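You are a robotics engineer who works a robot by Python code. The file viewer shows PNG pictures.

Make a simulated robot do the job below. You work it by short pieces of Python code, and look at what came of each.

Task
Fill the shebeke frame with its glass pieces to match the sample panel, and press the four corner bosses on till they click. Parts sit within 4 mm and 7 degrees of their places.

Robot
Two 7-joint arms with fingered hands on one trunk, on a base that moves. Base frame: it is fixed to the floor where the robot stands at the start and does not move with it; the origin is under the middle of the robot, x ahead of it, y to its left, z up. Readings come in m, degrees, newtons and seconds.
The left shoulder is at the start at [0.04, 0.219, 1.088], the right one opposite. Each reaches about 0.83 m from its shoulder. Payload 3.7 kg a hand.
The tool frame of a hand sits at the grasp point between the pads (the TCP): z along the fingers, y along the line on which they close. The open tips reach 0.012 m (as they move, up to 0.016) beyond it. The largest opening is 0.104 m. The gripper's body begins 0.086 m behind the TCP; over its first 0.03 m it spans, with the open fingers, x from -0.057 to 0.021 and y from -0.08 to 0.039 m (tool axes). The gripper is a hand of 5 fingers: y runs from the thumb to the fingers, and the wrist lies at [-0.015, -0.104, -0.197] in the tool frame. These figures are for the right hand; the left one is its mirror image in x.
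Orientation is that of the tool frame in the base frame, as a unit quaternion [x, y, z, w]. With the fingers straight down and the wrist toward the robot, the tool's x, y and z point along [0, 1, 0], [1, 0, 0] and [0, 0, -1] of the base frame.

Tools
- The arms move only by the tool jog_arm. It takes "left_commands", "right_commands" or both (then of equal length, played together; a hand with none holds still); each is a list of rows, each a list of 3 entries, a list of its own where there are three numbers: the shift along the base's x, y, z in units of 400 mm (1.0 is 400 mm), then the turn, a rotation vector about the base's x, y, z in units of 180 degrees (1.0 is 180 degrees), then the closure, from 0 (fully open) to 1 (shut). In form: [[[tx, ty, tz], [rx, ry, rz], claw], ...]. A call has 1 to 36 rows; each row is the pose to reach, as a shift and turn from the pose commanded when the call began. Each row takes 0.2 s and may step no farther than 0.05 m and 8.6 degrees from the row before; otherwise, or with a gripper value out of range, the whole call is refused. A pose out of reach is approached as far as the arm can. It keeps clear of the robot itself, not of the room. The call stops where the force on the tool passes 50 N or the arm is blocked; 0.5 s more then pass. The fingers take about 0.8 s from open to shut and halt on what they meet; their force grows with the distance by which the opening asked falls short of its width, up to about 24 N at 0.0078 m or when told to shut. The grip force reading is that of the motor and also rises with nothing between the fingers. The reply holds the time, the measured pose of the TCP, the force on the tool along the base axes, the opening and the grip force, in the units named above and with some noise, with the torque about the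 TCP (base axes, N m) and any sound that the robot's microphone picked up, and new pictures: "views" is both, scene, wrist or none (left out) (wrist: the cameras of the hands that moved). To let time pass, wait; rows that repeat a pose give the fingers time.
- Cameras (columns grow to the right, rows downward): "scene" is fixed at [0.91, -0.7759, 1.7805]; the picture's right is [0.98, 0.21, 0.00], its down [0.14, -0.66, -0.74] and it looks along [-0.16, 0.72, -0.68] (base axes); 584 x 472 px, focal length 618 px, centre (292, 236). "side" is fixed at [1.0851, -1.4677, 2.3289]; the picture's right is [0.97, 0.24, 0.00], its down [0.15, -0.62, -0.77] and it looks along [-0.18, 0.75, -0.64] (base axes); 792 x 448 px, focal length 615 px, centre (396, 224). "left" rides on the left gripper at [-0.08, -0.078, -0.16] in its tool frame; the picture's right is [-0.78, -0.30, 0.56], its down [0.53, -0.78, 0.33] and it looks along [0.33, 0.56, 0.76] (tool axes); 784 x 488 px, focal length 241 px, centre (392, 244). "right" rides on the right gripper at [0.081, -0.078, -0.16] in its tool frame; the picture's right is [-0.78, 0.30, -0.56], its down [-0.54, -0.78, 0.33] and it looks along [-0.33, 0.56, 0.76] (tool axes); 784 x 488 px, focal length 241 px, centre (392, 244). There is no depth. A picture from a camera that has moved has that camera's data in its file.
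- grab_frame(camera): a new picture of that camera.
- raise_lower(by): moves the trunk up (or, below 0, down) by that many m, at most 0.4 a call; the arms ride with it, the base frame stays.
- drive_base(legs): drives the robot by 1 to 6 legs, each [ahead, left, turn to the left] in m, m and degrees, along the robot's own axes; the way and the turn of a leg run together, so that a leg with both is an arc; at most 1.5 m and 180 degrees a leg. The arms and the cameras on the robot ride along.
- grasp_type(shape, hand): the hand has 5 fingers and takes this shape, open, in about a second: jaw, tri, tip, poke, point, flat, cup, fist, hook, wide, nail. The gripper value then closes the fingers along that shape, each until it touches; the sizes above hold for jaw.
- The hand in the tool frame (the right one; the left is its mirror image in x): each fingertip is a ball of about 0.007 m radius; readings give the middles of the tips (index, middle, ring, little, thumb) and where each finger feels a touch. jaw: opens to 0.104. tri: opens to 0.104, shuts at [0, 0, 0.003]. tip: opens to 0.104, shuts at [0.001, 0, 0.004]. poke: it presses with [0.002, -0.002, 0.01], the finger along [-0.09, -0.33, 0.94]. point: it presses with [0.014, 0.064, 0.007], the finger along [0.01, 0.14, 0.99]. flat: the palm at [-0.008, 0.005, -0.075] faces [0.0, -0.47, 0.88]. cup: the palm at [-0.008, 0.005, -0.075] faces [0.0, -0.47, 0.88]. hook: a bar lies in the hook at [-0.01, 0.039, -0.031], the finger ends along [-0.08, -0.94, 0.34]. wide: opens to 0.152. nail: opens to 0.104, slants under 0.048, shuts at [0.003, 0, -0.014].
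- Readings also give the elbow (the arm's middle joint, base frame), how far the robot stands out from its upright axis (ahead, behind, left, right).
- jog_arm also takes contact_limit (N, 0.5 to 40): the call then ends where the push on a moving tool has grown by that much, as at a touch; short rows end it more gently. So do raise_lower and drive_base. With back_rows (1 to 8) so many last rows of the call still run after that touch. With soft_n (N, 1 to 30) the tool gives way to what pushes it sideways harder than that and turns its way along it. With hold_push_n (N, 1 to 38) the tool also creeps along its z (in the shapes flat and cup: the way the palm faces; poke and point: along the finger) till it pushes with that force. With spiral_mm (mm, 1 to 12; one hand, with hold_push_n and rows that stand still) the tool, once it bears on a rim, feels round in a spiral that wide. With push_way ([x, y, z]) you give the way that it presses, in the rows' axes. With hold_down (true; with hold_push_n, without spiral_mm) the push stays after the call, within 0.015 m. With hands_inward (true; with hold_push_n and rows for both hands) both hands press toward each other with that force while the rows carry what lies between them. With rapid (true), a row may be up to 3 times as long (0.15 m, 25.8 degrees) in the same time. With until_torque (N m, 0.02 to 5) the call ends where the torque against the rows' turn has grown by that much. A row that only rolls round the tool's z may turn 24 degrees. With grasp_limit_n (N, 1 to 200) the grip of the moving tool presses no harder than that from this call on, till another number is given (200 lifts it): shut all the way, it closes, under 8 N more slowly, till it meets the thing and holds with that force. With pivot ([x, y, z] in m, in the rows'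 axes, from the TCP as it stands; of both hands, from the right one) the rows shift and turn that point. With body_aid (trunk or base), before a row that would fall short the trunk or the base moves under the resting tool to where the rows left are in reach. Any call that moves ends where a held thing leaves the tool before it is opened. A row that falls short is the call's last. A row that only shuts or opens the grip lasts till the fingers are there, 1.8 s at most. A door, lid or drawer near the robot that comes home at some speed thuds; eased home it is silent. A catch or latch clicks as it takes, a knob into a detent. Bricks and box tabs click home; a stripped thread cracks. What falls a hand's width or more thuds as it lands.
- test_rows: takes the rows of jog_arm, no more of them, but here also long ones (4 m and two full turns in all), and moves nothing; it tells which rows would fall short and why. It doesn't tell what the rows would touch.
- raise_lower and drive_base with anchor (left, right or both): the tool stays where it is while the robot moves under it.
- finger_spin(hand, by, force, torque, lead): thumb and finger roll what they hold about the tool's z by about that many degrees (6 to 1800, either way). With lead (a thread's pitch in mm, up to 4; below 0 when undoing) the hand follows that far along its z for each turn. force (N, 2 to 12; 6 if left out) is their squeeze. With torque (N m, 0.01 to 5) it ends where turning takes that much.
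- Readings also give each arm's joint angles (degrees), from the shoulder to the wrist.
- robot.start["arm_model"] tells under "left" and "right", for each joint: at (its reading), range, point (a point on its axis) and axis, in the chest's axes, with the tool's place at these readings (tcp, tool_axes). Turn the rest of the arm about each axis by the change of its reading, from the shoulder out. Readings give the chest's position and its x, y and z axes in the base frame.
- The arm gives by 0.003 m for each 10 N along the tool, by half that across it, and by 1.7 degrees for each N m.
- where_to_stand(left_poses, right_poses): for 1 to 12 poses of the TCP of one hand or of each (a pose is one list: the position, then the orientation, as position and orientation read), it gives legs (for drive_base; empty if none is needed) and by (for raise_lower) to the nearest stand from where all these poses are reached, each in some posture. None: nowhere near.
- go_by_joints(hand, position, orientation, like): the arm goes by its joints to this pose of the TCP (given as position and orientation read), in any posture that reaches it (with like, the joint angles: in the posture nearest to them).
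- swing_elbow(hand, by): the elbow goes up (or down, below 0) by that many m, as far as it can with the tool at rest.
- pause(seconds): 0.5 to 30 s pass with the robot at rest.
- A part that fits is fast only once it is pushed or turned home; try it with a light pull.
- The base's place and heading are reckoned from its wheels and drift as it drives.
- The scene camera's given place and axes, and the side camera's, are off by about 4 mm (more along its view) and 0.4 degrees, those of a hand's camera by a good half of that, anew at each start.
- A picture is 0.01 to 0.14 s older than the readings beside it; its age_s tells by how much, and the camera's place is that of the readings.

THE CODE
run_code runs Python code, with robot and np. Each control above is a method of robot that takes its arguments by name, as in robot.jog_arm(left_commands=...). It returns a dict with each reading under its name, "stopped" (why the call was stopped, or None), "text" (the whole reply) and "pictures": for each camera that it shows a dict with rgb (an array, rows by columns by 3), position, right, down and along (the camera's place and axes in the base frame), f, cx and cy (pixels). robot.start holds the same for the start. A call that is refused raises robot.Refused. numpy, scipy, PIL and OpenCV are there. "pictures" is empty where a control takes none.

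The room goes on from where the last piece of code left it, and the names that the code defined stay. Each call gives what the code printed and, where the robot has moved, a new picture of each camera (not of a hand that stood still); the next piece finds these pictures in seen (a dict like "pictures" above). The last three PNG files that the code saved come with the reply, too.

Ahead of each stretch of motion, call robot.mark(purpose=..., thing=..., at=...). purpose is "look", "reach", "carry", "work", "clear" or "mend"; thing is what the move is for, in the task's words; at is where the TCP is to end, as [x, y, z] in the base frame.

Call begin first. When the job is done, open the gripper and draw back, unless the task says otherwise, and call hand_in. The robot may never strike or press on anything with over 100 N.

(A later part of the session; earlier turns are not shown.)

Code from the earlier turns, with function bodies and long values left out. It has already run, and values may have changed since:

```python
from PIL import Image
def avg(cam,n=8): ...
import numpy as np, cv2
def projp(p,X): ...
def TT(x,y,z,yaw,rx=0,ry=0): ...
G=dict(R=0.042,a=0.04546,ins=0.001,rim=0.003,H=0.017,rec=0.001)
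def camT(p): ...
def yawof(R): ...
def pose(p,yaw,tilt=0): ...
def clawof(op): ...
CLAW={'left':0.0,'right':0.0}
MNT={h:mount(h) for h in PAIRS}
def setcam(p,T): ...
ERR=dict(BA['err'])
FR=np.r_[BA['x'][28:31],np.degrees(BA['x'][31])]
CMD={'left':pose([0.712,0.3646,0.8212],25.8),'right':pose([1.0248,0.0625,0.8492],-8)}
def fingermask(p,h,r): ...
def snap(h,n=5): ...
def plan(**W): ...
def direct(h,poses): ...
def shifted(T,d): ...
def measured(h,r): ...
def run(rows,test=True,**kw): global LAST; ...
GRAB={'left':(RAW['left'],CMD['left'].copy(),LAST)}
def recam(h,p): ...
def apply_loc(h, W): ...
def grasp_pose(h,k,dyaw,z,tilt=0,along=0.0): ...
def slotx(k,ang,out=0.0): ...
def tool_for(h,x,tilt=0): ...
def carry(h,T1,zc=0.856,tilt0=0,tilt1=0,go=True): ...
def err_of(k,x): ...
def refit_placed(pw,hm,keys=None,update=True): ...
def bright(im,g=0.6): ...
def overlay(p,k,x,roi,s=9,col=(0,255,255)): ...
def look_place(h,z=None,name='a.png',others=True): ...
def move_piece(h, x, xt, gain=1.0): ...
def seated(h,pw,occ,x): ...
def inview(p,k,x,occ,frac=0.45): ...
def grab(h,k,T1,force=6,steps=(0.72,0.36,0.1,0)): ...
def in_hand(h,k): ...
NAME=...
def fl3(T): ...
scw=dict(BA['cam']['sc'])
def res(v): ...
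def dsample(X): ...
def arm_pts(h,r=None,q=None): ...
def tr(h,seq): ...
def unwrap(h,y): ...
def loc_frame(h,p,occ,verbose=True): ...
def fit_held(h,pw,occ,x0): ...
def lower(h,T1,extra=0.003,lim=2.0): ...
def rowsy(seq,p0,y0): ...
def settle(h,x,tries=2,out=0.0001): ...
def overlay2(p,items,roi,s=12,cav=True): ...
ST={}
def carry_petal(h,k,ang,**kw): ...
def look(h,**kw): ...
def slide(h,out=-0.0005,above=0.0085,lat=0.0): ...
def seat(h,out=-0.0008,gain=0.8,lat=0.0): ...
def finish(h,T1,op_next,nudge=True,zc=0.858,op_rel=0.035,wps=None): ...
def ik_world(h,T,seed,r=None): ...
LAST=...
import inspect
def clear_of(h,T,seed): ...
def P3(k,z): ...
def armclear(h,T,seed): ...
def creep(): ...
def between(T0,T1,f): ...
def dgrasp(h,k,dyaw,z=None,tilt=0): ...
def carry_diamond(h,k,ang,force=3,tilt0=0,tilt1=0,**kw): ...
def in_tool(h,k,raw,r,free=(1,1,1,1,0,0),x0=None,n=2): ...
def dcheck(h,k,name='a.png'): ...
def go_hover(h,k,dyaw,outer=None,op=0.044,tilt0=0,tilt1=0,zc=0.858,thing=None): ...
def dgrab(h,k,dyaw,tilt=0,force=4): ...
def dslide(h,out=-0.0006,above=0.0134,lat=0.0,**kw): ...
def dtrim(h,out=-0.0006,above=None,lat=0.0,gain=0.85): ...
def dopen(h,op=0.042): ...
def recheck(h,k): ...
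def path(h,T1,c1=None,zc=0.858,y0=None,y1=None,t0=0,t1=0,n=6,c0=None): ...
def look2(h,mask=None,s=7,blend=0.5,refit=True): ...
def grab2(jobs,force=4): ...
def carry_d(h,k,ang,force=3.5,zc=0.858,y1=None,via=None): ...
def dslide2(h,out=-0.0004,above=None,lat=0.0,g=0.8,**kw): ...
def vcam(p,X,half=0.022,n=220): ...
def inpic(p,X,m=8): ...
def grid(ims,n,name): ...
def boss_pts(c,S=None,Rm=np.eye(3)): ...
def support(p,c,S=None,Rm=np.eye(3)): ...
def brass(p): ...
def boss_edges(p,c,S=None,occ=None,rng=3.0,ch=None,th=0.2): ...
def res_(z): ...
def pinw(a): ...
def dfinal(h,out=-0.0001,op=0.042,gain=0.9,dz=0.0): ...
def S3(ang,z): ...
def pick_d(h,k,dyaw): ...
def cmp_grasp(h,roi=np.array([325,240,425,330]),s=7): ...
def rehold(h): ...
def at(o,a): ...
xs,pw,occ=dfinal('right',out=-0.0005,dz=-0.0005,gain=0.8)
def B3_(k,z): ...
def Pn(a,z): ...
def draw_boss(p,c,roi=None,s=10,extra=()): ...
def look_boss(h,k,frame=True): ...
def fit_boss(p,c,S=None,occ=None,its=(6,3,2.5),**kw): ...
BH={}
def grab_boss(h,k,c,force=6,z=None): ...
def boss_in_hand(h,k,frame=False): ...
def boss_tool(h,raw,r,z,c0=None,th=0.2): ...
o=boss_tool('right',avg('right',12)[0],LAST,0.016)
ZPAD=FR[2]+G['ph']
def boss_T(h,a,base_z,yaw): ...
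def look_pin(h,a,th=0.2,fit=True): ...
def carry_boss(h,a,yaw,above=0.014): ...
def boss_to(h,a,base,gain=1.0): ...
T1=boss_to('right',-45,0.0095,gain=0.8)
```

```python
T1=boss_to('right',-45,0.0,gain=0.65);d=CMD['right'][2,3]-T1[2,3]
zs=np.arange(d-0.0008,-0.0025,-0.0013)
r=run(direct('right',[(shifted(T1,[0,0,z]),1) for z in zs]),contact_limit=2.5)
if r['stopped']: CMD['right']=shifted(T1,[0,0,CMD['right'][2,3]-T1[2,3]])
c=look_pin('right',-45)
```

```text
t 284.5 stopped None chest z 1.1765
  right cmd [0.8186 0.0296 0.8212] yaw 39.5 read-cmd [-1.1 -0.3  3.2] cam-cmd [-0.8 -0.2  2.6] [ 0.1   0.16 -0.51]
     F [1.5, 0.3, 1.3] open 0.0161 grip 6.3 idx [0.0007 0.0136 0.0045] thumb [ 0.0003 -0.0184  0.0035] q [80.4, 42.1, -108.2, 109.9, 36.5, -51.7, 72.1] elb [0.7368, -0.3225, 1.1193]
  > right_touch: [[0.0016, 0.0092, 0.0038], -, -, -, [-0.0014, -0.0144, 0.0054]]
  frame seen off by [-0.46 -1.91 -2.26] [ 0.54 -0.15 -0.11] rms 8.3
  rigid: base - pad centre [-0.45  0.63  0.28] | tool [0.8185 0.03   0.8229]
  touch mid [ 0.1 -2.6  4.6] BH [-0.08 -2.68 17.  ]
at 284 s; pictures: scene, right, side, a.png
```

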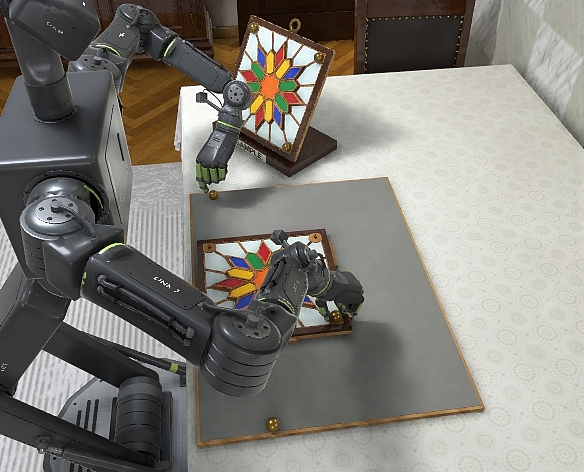

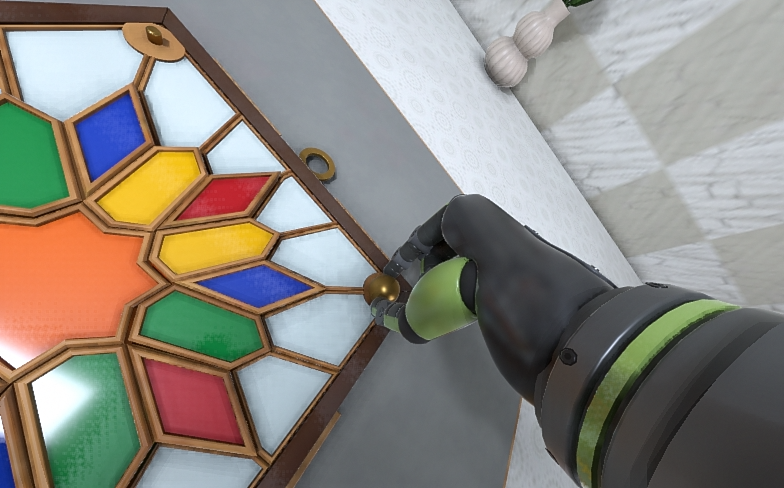

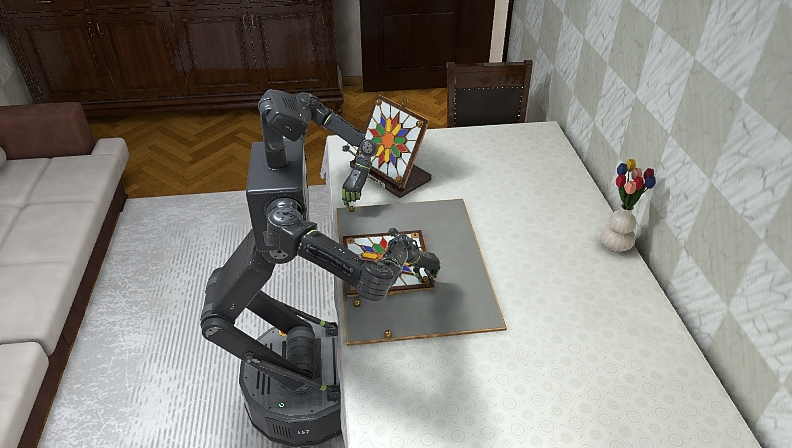

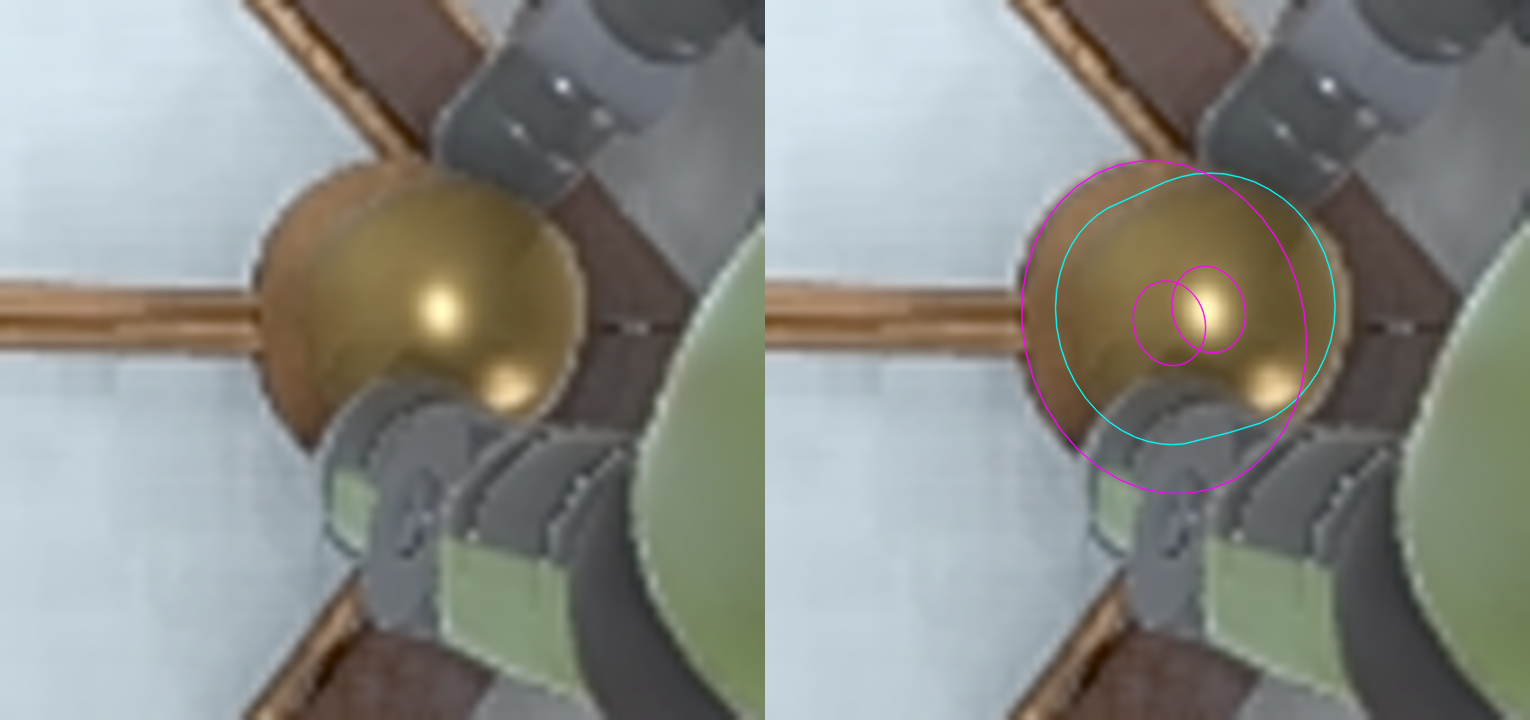

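```python
robot.mark(purpose='work',thing=NAME['b'],at=fl3(shifted(CMD['right'],[0,0,-0.001])))
r=run(direct('right',[(CMD['right'],1)]*5),grasp_limit_n=20,hold_push_n=10)
print(r['text'])
c=look_pin('right',-45)
```

```text
t 285.8 stopped None chest z 1.1765
  right cmd [0.818  0.0291 0.8235] yaw 39.0 read-cmd [-0.1  0.1  0.6] cam-cmd [ 0.1 -0.1 -0.6] [0.07 0.06 0.02]
     F [0.4, -1.4, 5.5] open 0.0137 grip 20.0 idx [-0.0001  0.0133  0.004 ] thumb [-0.0002 -0.0173  0.0018] q [80.4, 42.0, -108.1, 109.6, 37.0, -51.7, 71.7] elb [0.7368, -0.3225, 1.1193]
  > right_touch: [[0.0012, 0.0092, 0.0059], -, -, -, [0.0003, -0.0129, 0.0047]]
  > heard: snap
time: 285.8
left_position: [0.4494, 0.369, 0.8424]
left_orientation: [0.985, -0.174, 0.001, 0.006]
left_ft_force: [0.1, -0.6, 1.0]
left_mean force: [0.34, -0.13, 0.23]
left_ft_torque: [0.01, 0.0, -0.01]
left_opening: 0.0403
left_gripper_force: 0.0
left_shape: tip
left_fingertips: [[-0.0005, 0.0281, 0.0035], [0.0092, -0.0036, -0.0482], [0.0253, -0.0076, -0.0562], [0.0361, -0.0082, -0.0626], [0.0005, -0.0272, 0.0024]]
left_joint angles: [70.0, 83.1, -95.8, 113.4, 115.4, -76.3, -109.6]
left_elbow: [0.2317, 0.5042, 1.1455]
right_position: [0.8179, 0.0292, 0.8241]
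right_orientation: [0.431, 0.903, -0.002, -0.001]
right_ft_force: [0.4, -1.4, 5.5]
right_mean force: [0.44, -1.18, 5.63]
right_ft_torque: [-0.04, 0.08, -0.04]
right_opening: 0.0137
right_gripper_force: 20.0
right_shape: tip
right_fingertips: [[-0.0001, 0.0133, 0.004], [-0.0093, -0.0036, -0.0589], [-0.0257, -0.0046, -0.0646], [-0.0366, -0.0053, -0.0722], [-0.0002, -0.0173, 0.0018]]
right_touch: [[0.0012, 0.0092, 0.0059], -, -, -, [0.0003, -0.0129, 0.0047]]
right_joint angles: [80.4, 42.0, -108.1, 109.6, 37.0, -51.7, 71.7]
right_elbow: [0.7368, -0.3225, 1.1193]
right joints allow a turn about the tool's z of: [130.0, -30.0]
trunk travel left (down, up): [-0.407, 0.065]
robot x, y, heading: [0.3268, -0.026, 20.0]
stands out: [0.53, 0.34, 0.598, 0.487]
chest position: [0.3266, -0.0247, 1.1765]
chest axes: [[0.9393, 0.3432, -0.0011], [-0.3432, 0.9393, -0.0009], [0.0007, 0.0013, 1.0]]
heard: snap
  frame seen off by [-0.81 -0.62  0.14] [-0.06 -0.04 -0.3 ] rms 9.0
Traceback (most recent call last):
  File "code159", line 4, in <module>
    c=look_pin('right',-45)
  File "code156", line 8, in look_pin
    W,_=loc_frame(h,p,occ|m);pw=setcam(p,W@camT(p));apply_loc(h,W);Tt=camT(pw)@np.linalg.inv(MNT[h]@ERR[h])
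        ~~~~~~~~~^^^^^^^^^^^
  File "code53", line 13, in loc_frame
    if rms>8.5 or np.abs(x[4:]).max()>0.9: sheet([pic],'bad.png',2);raise RuntimeError('frame fit is poor')
                                                                    ^^^^^^^^^^^^^^^^^^^^^^^^^^^^^^^^^^^^^^^
RuntimeError: frame fit is poor
at 286 s; pictures: scene, left, side, bad.png
```

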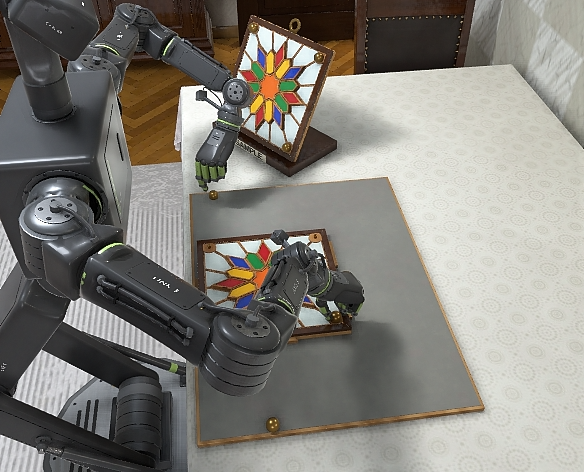

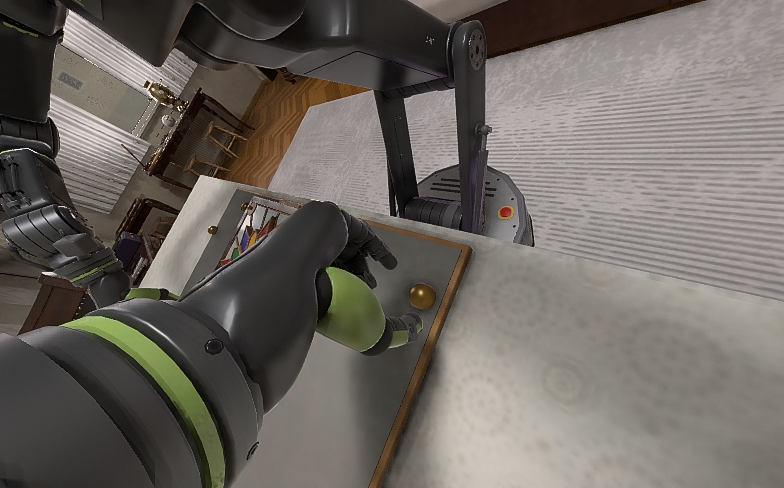

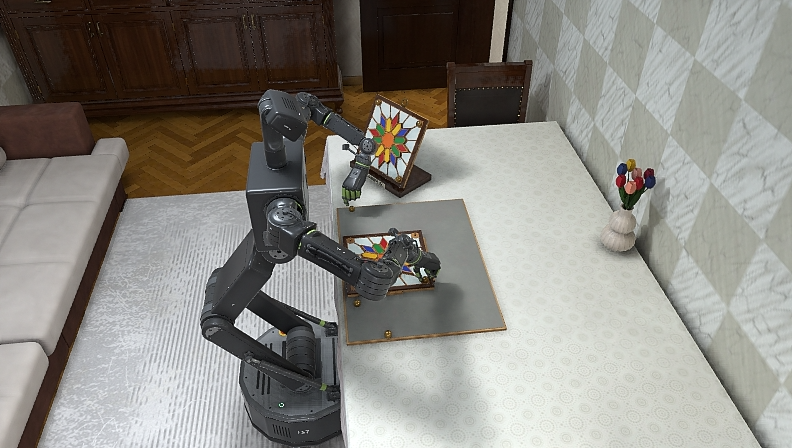

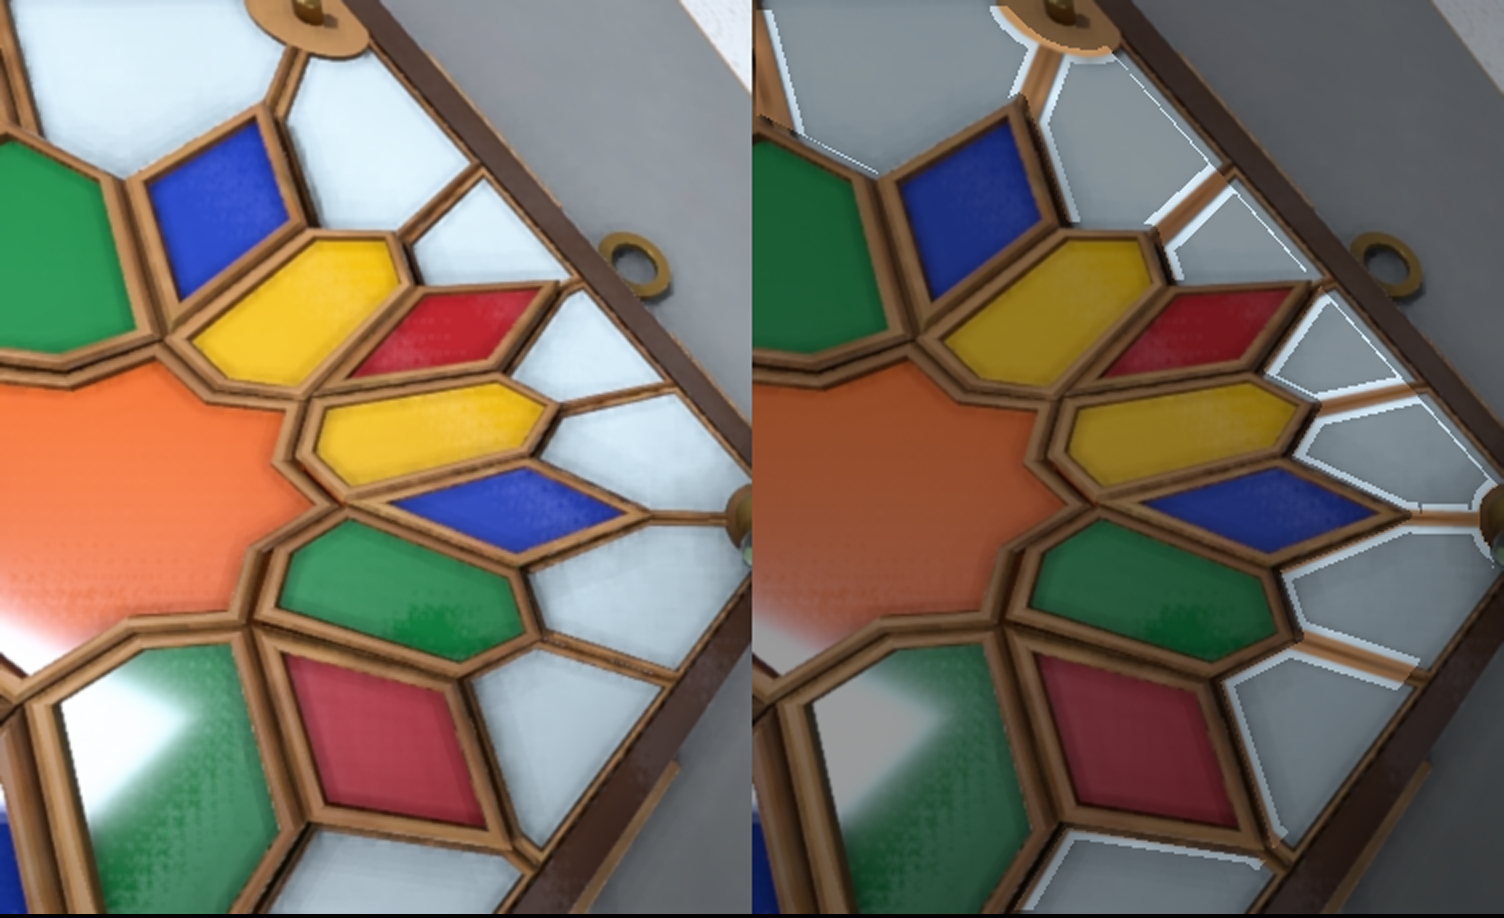

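```python
src=inspect.getsource(loc_frame).replace('rms>8.5','rms>10');exec(src)
def pull(h,lim=None,up=0.005,grip=10):
    f0=LAST[h+'_ft_force'][2];lim=max(2.5,f0+2.5) if lim is None else lim
    r=run(direct(h,[(shifted(CMD[h],[0,0,z]),1) for z in np.arange(0.001,up+1e-6,0.001)]),contact_limit=float(lim),grasp_limit_n=grip)
    return r
r=pull('right')
c=look_pin('right',-45)
```

```text
t 286.4 stopped stopped in row 1 (right hand): the force on the tool changed by as much as was asked; the commanded pose now lies on the row's line, as far along as the tool got chest z 1.1762
  right cmd [0.8145 0.0339 0.8275] yaw 39.4 read-cmd [-0.6  0.1  0.5] cam-cmd [ 0.6 -0.1 -0.5] [0.02 0.05 0.07]
     F [-9.2, 4.5, 11.4] open 0.0127 grip 14.3 idx [0.0062 0.0047 0.0033] thumb [-0.0031 -0.0153  0.0015] q [80.4, 42.0, -107.8, 110.0, 37.1, -51.5, 71.7] elb [0.7382, -0.3207, 1.1202]
  > right_touch: [[0.0008, 0.0048, 0.0087], -, -, -, [-0.0041, -0.0106, 0.0036]]
  > stopped in row 1 (right hand): the force on the tool changed by as much as was asked; the commanded pose now lies on the row's line, as far along as the tool got
  frame seen off by [-1.31  2.67  0.01] [-0.88 -1.52 -1.85] rms 10.5
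Traceback (most recent call last):
  File "code160", line 7, in <module>
    c=look_pin('right',-45)
  File "code156", line 8, in look_pin
    W,_=loc_frame(h,p,occ|m);pw=setcam(p,W@camT(p));apply_loc(h,W);Tt=camT(pw)@np.linalg.inv(MNT[h]@ERR[h])
        ~~~~~~~~~^^^^^^^^^^^
RuntimeError: frame fit is poor
at 286 s; pictures: scene, right, side, bad.png
```

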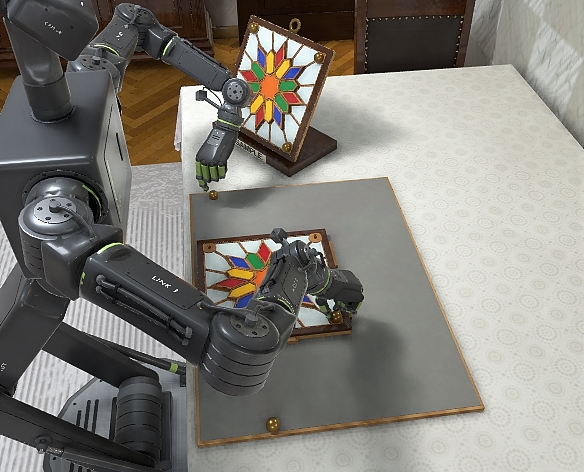

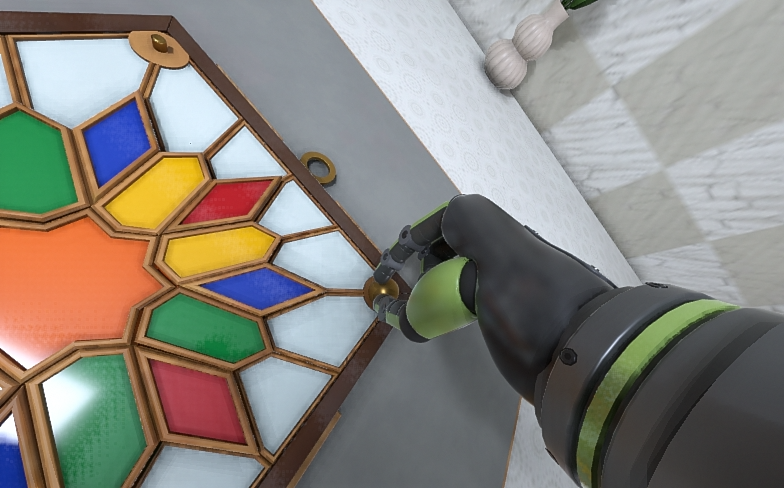

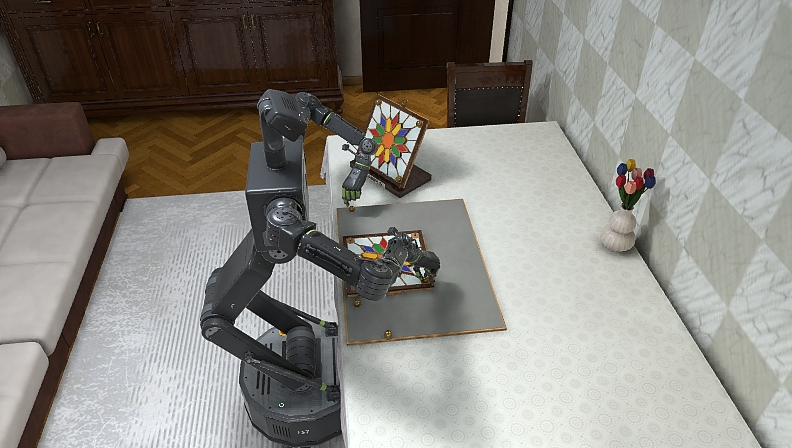

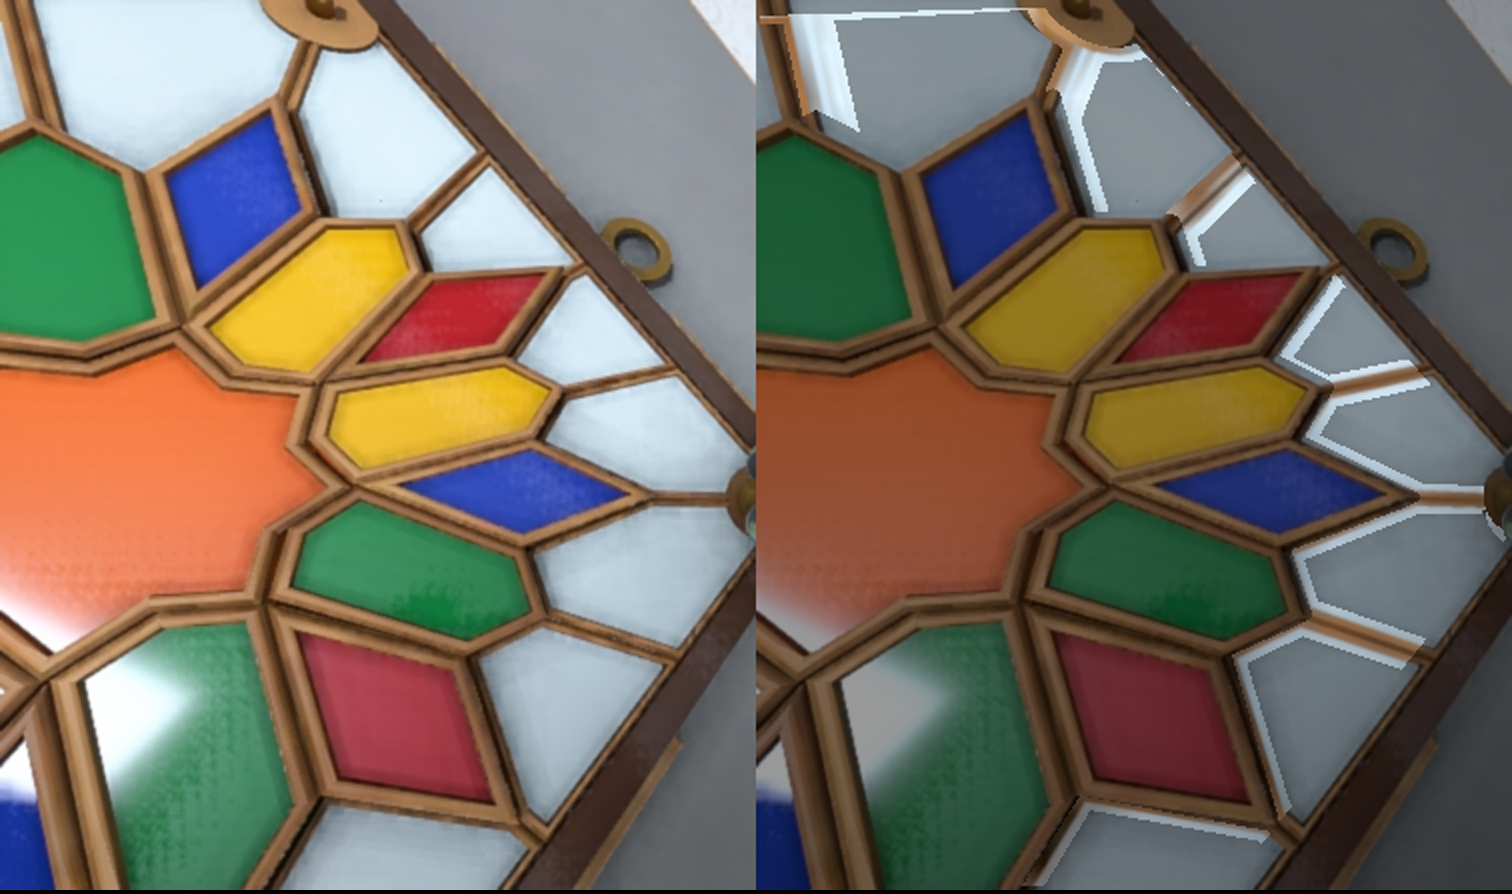

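```python
robot.mark(purpose='mend',thing=NAME['b'],at=fl3(CMD['right']))
r=run(direct('right',[(CMD['right'],clawof(0.034))]))
CMD['right']=measured('right',r)
c=look_pin('right',-45)
pw=ST['right'][1];Image.fromarray(draw_boss(pw,np.r_[pinw(-45)[:2],ZPAD])).save('b.png')
```

```text
t 289.1 stopped None chest z 1.1774
  right cmd [0.8145 0.0339 0.8275] yaw 39.4 read-cmd [-3.5  3.8 -0.6] cam-cmd [-2.7  4.9 -1.1] [0.57 0.53 0.69]
     F [0.0, 0.8, 0.1] open 0.0346 grip 0.1 idx [0.0005 0.0254 0.004 ] thumb [-0.0006 -0.0239  0.0026] q [80.1, 41.6, -107.4, 110.1, 37.3, -51.2, 71.5] elb [0.7368, -0.3195, 1.1197]
  frame seen off by [-0.58 -1.29  0.88] [ 0.03 -0.1  -0.38] rms 8.2
  rigid: base - pad centre [-7.19 10.33  2.19] | tool [0.8121 0.0395 0.8248]
Traceback (most recent call last):
  File "code161", line 4, in <module>
    c=look_pin('right',-45)
  File "code156", line 11, in look_pin
    t=LAST[h+'_touch']
      ~~~~^^^^^^^^^^^^
KeyError: 'right_touch'
at 289 s; pictures: scene, right, side
```

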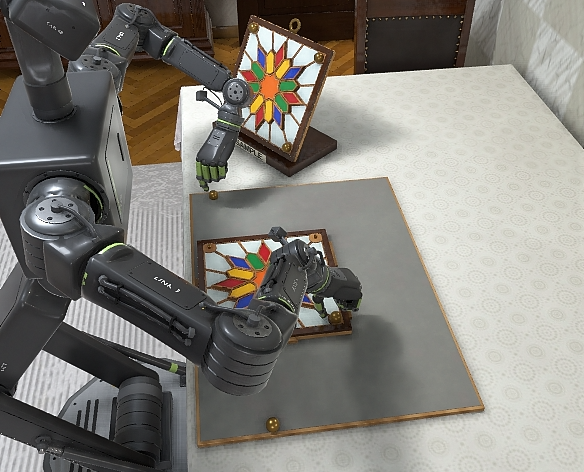

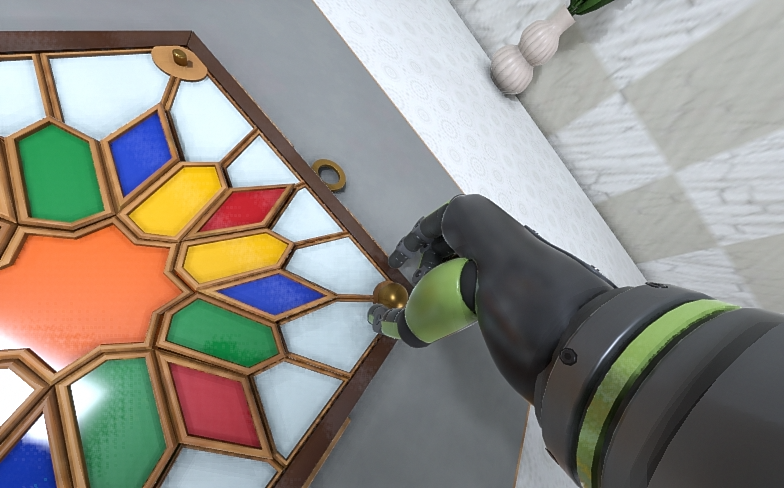

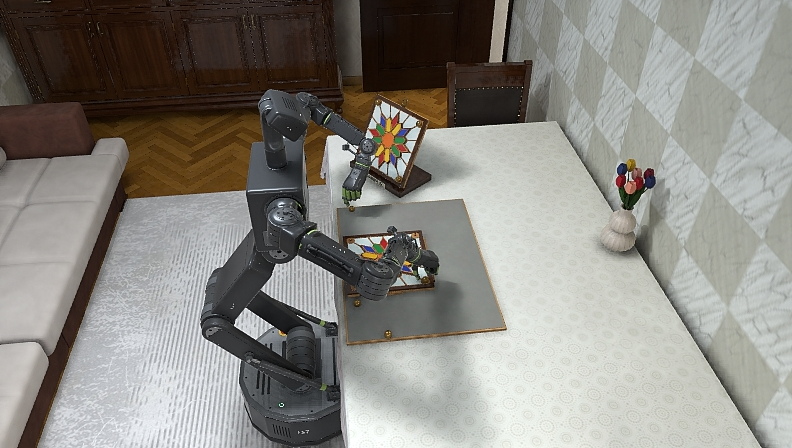

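```python
src=inspect.getsource(look_pin).replace("t=LAST[h+'_touch']","t=LAST.get(h+'_touch',[None]*5)");exec(src)
p,occ=snap('right',12);W,_=loc_frame('right',p,occ);pw=setcam(p,W@camT(p))
an=np.linspace(0,2*np.pi,40)
def ring(a,r_,z): return np.c_[pinw(a)[0]+r_*np.cos(an),pinw(a)[1]+r_*np.sin(an),0*an+z]
Image.fromarray(draw_boss(pw,np.r_[pinw(-45)[:2],ZPAD],extra=[ring(-45,G['pr'],ZPAD)])).save('b.png')
ps=setcam(avg('scene',8)[0],camT(scw))
u=projp(ps,np.array([pinw(a) for a in (45,135,-135,-45)]));print(u)
im=cv2.resize(ps['rgb'][220:355,185:365],None,fx=7,fy=7,interpolation=cv2.INTER_CUBIC)
Tf=TT(*FR);Q=projp(ps,np.array([[1,1,0],[-1,1,0],[-1,-1,0],[1,-1,0]])*0.15@Tf[:3,:3].T+Tf[:3,3]+[0,0,0.001])
cv2.polylines(im,[np.round((Q-[185,220])*7).astype(np.int32)],True,(0,255,255),1,cv2.LINE_AA)
for q in u: cv2.circle(im,tuple(np.round((q-[185,220])*7).astype(int)),4,(255,0,255),1)
Image.fromarray(im).save('a.png')
```

```text
frame seen off by [ 0.21  0.06 -0.11] [-0.02 -0.04  0.11] rms 8.2
[[315.26725445 237.83274005]
 [209.49092269 248.01871642]
 [214.71630916 332.09542098]
 [335.37792225 318.78408682]]
at 289 s; pictures: b.png, a.png
```

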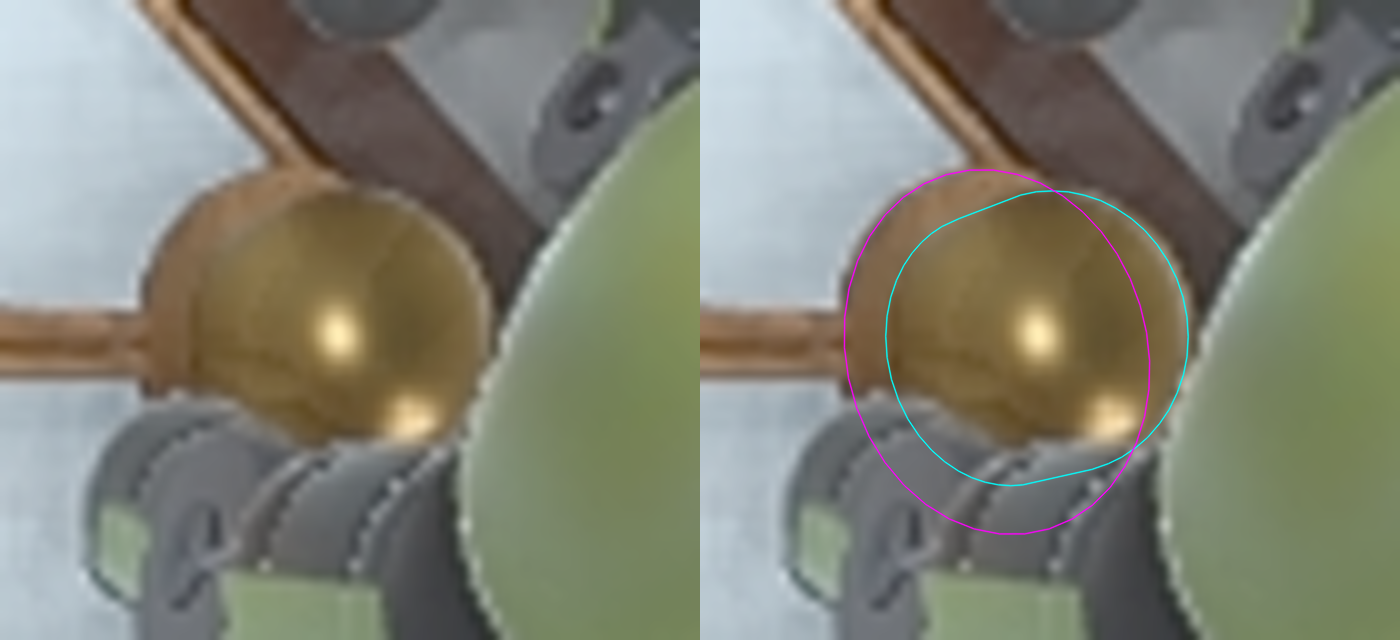

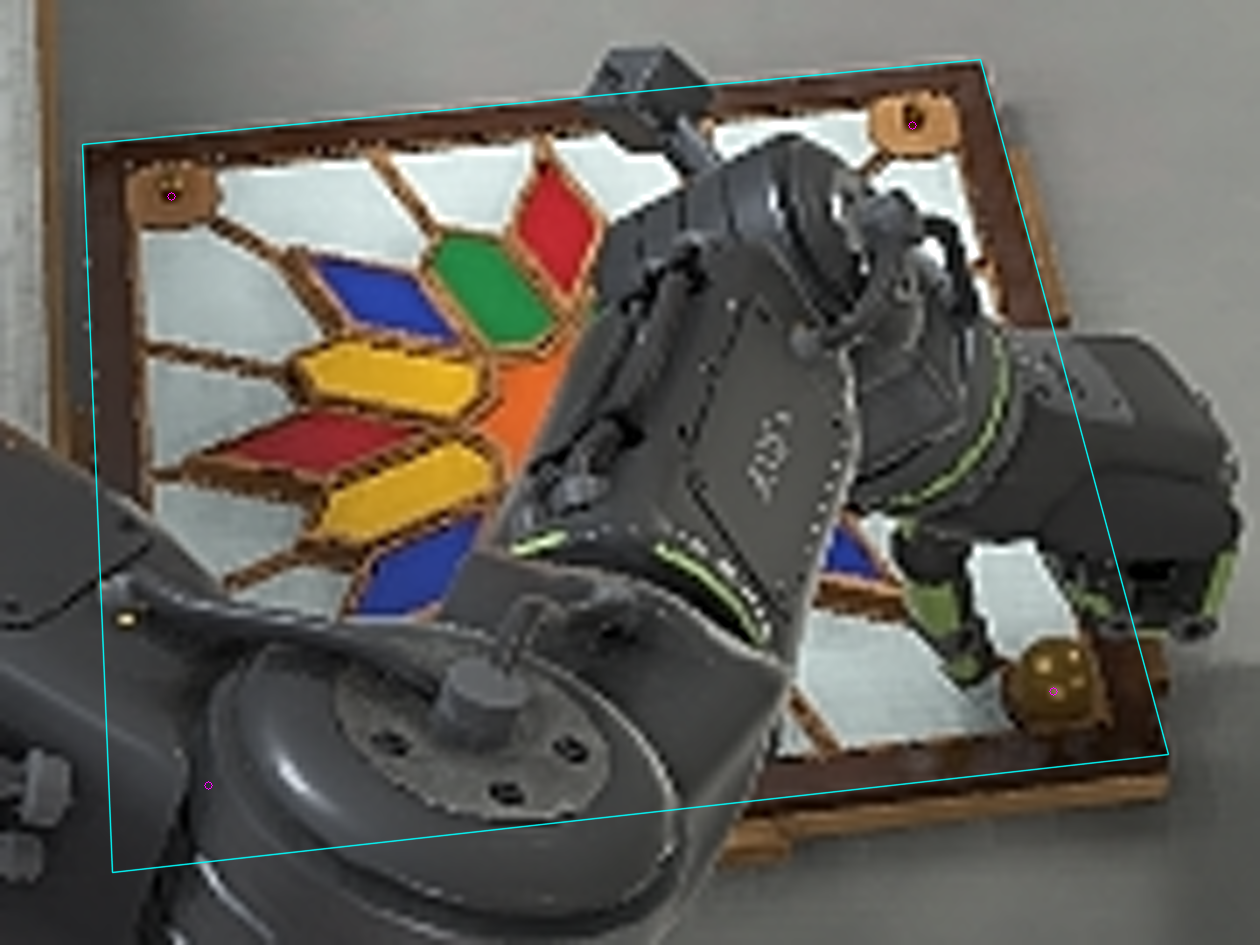

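```python
apply_loc('right',W)
T1=pose(Pn(-45,0.8219),40);T1=shifted(T1,T1[:3,1]*[0.001,0.001,0]);cl=CLAW['right']
robot.mark(purpose='work',thing=NAME['b'],at=fl3(T1))
T0=CMD['right'].copy()
r=run(direct('right',[(between(T0,shifted(T1,[0,0,0.002]),0.55),cl),(shifted(T1,[0,0,0.0015]),cl),(T1,cl),(T1,1)]),grasp_limit_n=4.5,contact_limit=4)
```

```text
t 291.0 stopped None chest z 1.1758
  right cmd [0.8177 0.0283 0.8219] yaw 40.0 read-cmd [ 6.2 -9.4  0.1] cam-cmd [  5.5 -10.5  -0.3] [-0.79 -0.89 -0.96]
     F [-0.4, -0.8, 4.0] open 0.0231 grip 0.0 idx [0.0009 0.0229 0.004 ] thumb [-0.0003 -0.0162  0.0031] q [79.7, 43.6, -107.9, 110.1, 35.5, -51.9, 70.7] elb [0.734, -0.3296, 1.1184]
  > right_touch: [-, -, -, -, [0.0041, -0.0202, 0.0127]]
at 291 s; pictures: scene, right, side
```

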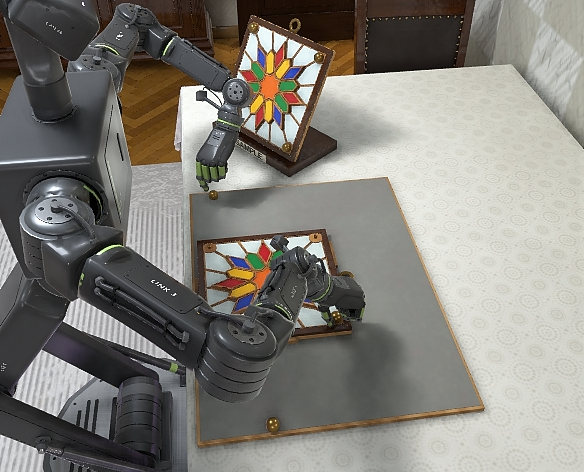

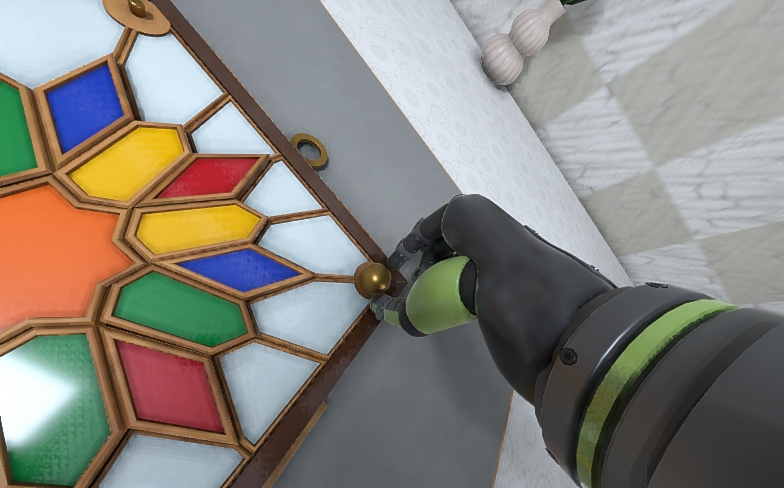

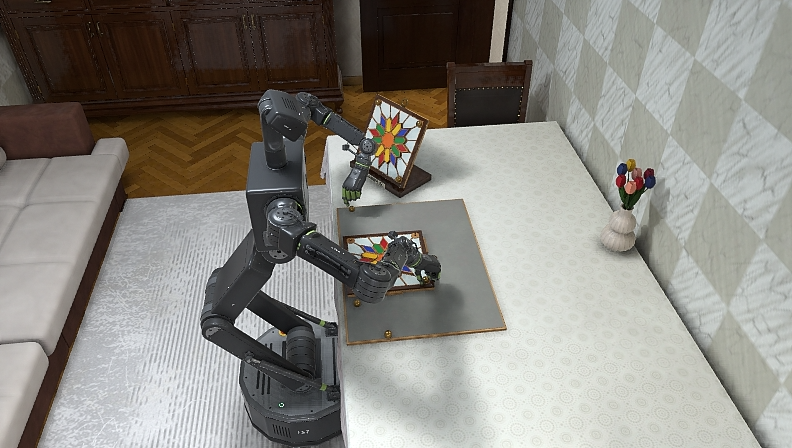

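```python
p,occ=snap('right',10);p=setcam(p,measured('right',LAST)@MNT['right']@ERR['right']);CMD['right']=shifted(CMD['right'],(measured('right',LAST)-CMD['right'])[:3,3]*[1,1,0])
W,_=loc_frame('right',p,occ);pw=setcam(p,W@camT(p));Tt=camT(pw)@np.linalg.inv(MNT['right']@ERR['right']);print(np.round(Tt[:3,3],4),yawof(Tt[:3,:3]))
CMD['right'][:2,3]=Tt[:2,3]
T1=pose(Pn(-45,0.8238),40);T1=shifted(T1,T1[:3,1]*[0.001,0.001,0]);cl=clawof(0.036);T0=CMD['right'].copy()
T1[:2,3]=T0[:2,3]+(T1-T0)[:2,3]*0.92
robot.mark(purpose='mend',thing=NAME['b'],at=fl3(T1))
r=run(direct('right',[(shifted(T0,[0,0,0.004]),cl),(between(shifted(T0,[0,0,0.004]),shifted(T1,[0,0,0.002]),0.5),cl),(shifted(T1,[0,0,0.002]),cl),(T1,cl)]))
BH['right']=np.array([0,-0.001,0.017]);c=look_pin('right',-45)
```

```text
frame seen off by [-0.58  0.6   0.42] [-0.1  -0.24  0.06] rms 8.7
[0.824  0.0181 0.8202] 39.06979150435785
t 293.0 stopped None chest z 1.1768
  right cmd [0.8182 0.0274 0.8238] yaw 40.0 read-cmd [-0.5  1.7 -3. ] cam-cmd [-0.4  2.  -3. ] [-0.8  -0.8  -0.96]
     F [-0.1, -0.6, 1.1] open 0.0369 grip 0.0 idx [-0.0003  0.0246  0.0042] thumb [ 0.0009 -0.026   0.0029] q [79.2, 42.0, -107.3, 110.2, 35.1, -53.5, 71.7] elb [0.7371, -0.3231, 1.1174]
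  frame seen off by [-0.26 -3.7   5.12] [0.83 0.65 0.18] rms 9.2
  rigid: base - pad centre [-0.24  0.58 -2.16] | tool [0.8173 0.029  0.8204]
at 293 s; pictures: scene, right, side, a.png
```

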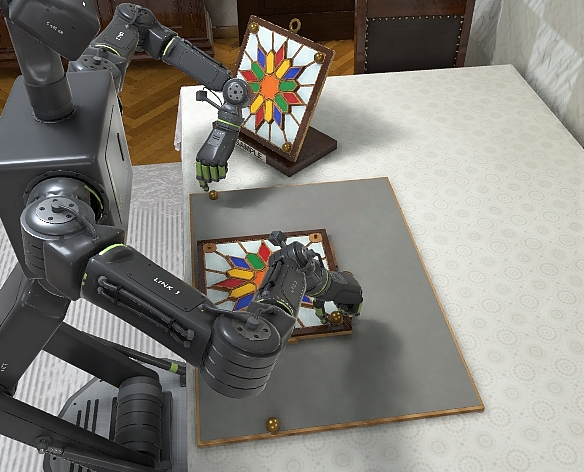

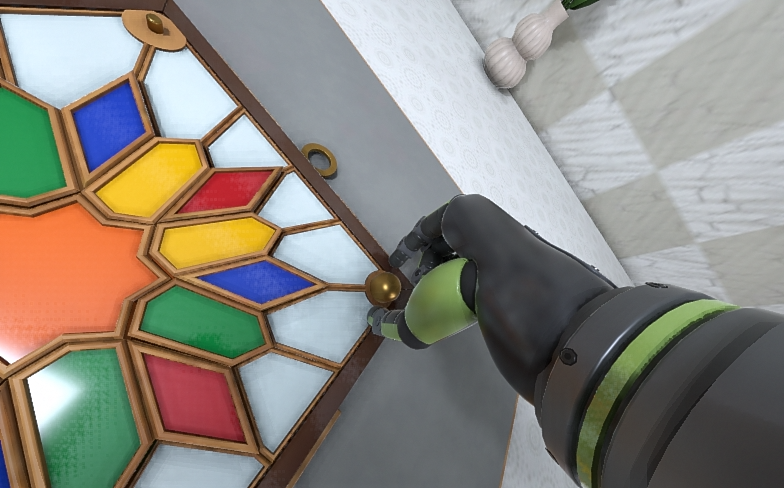

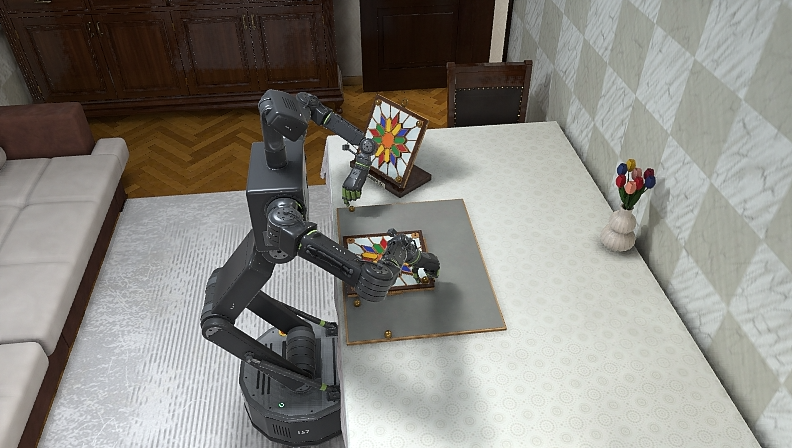

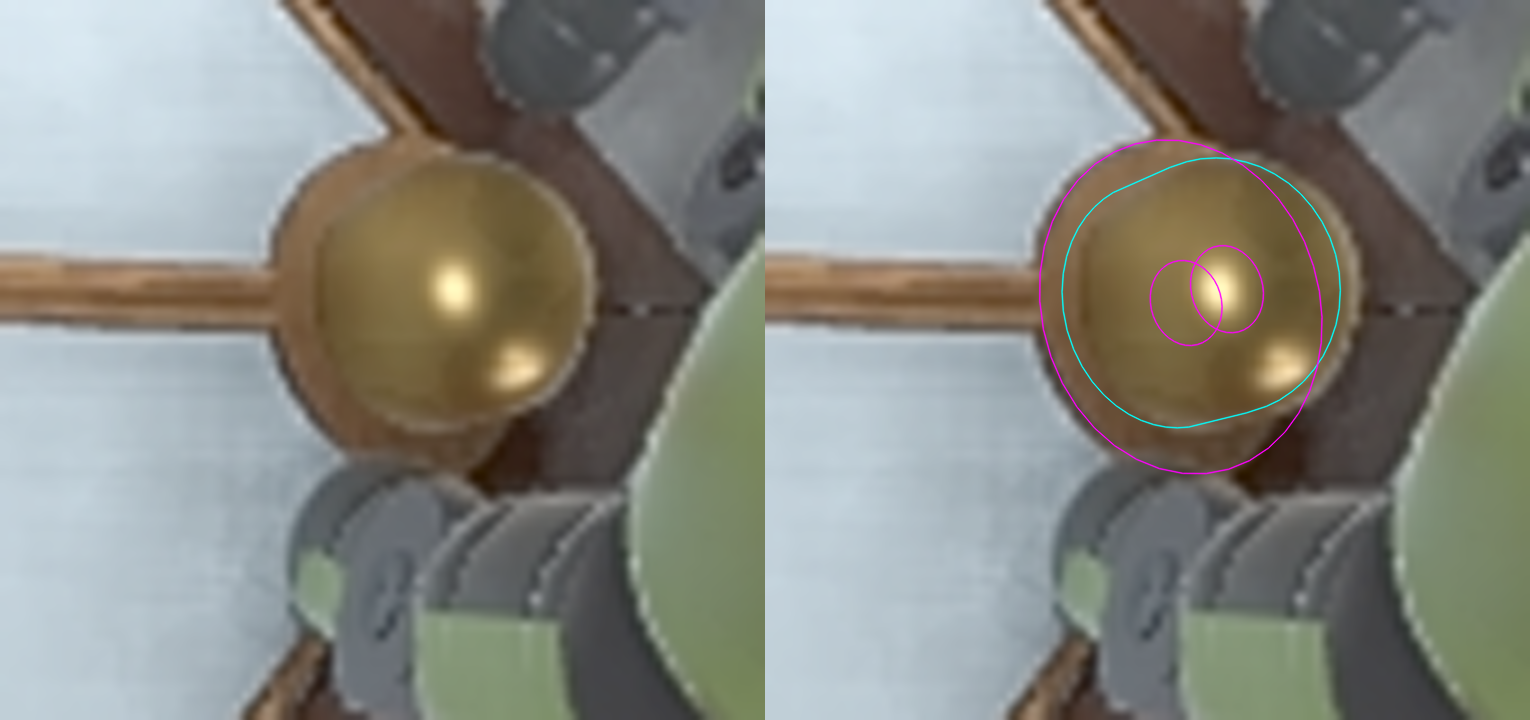

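```python
CMD['right'][:3,:3]=measured('right',LAST)[:3,:3]
robot.mark(purpose='work',thing=NAME['b'],at=fl3(CMD['right']))
T1=shifted(CMD['right'],[0,0,0.0007])
r=run(direct('right',[(T1,1)]),grasp_limit_n=5)
keep=CMD['right'].copy();z0=LAST['right_position'][2]
r=pull('right',lim=max(2.0,LAST['right_ft_force'][2]+2.0),up=0.005,grip=5)
c=look_pin('right',-45)
Image.fromarray(draw_boss(ST['right'][1],np.r_[pinw(-45)[:2],ZPAD],extra=[ring(-45,G['pr'],ZPAD)])).save('a.png')
```

```text
t 294.5 stopped None chest z 1.1769
  right cmd [0.8173 0.029  0.8211] yaw 39.0 read-cmd [0.2 0.  1.4] cam-cmd [-1.1 -1.1  0.9] [ 0.06 -0.01  0.04]
     F [0.5, -0.4, -0.5] open 0.0192 grip 4.7 idx [-0.001   0.0166  0.0047] thumb [ 0.0002 -0.018   0.0023] q [79.3, 42.0, -107.2, 110.4, 35.2, -53.6, 71.7] elb [0.7346, -0.3212, 1.1157]
  > right_touch: [[0.0017, 0.0111, 0.0055], -, -, -, [-0.0014, -0.0118, 0.005]]
t 295.9 stopped None chest z 1.1769
  right cmd [0.8173 0.029  0.8261] yaw 39.0 read-cmd [ 1.  -0.6  0.1] cam-cmd [ 0.1 -1.5  0.5] [ 0.08 -0.08  0.15]
     F [-0.3, 0.1, -0.3] open 0.0178 grip 4.9 idx [0.0001 0.0135 0.0041] thumb [ 0.0012 -0.016   0.0038] q [79.8, 42.3, -107.0, 110.8, 35.9, -53.9, 71.3] elb [0.7321, -0.3213, 1.1202]
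  > right_touch: [[0.0001, 0.0098, 0.0054], -, -, -, [-0.0002, -0.01, 0.0051]]
  frame seen off by [-0.39  0.68  0.81] [-0.17  0.03  0.22] rms 8.6
  rigid: base - pad centre [0.46 0.25 3.27] | tool [0.8178 0.0288 0.8259]
  touch mid [-0.05 -0.1   5.25] BH [ 0. -1. 17.]
at 296 s; pictures: scene, right, side, a.png
```

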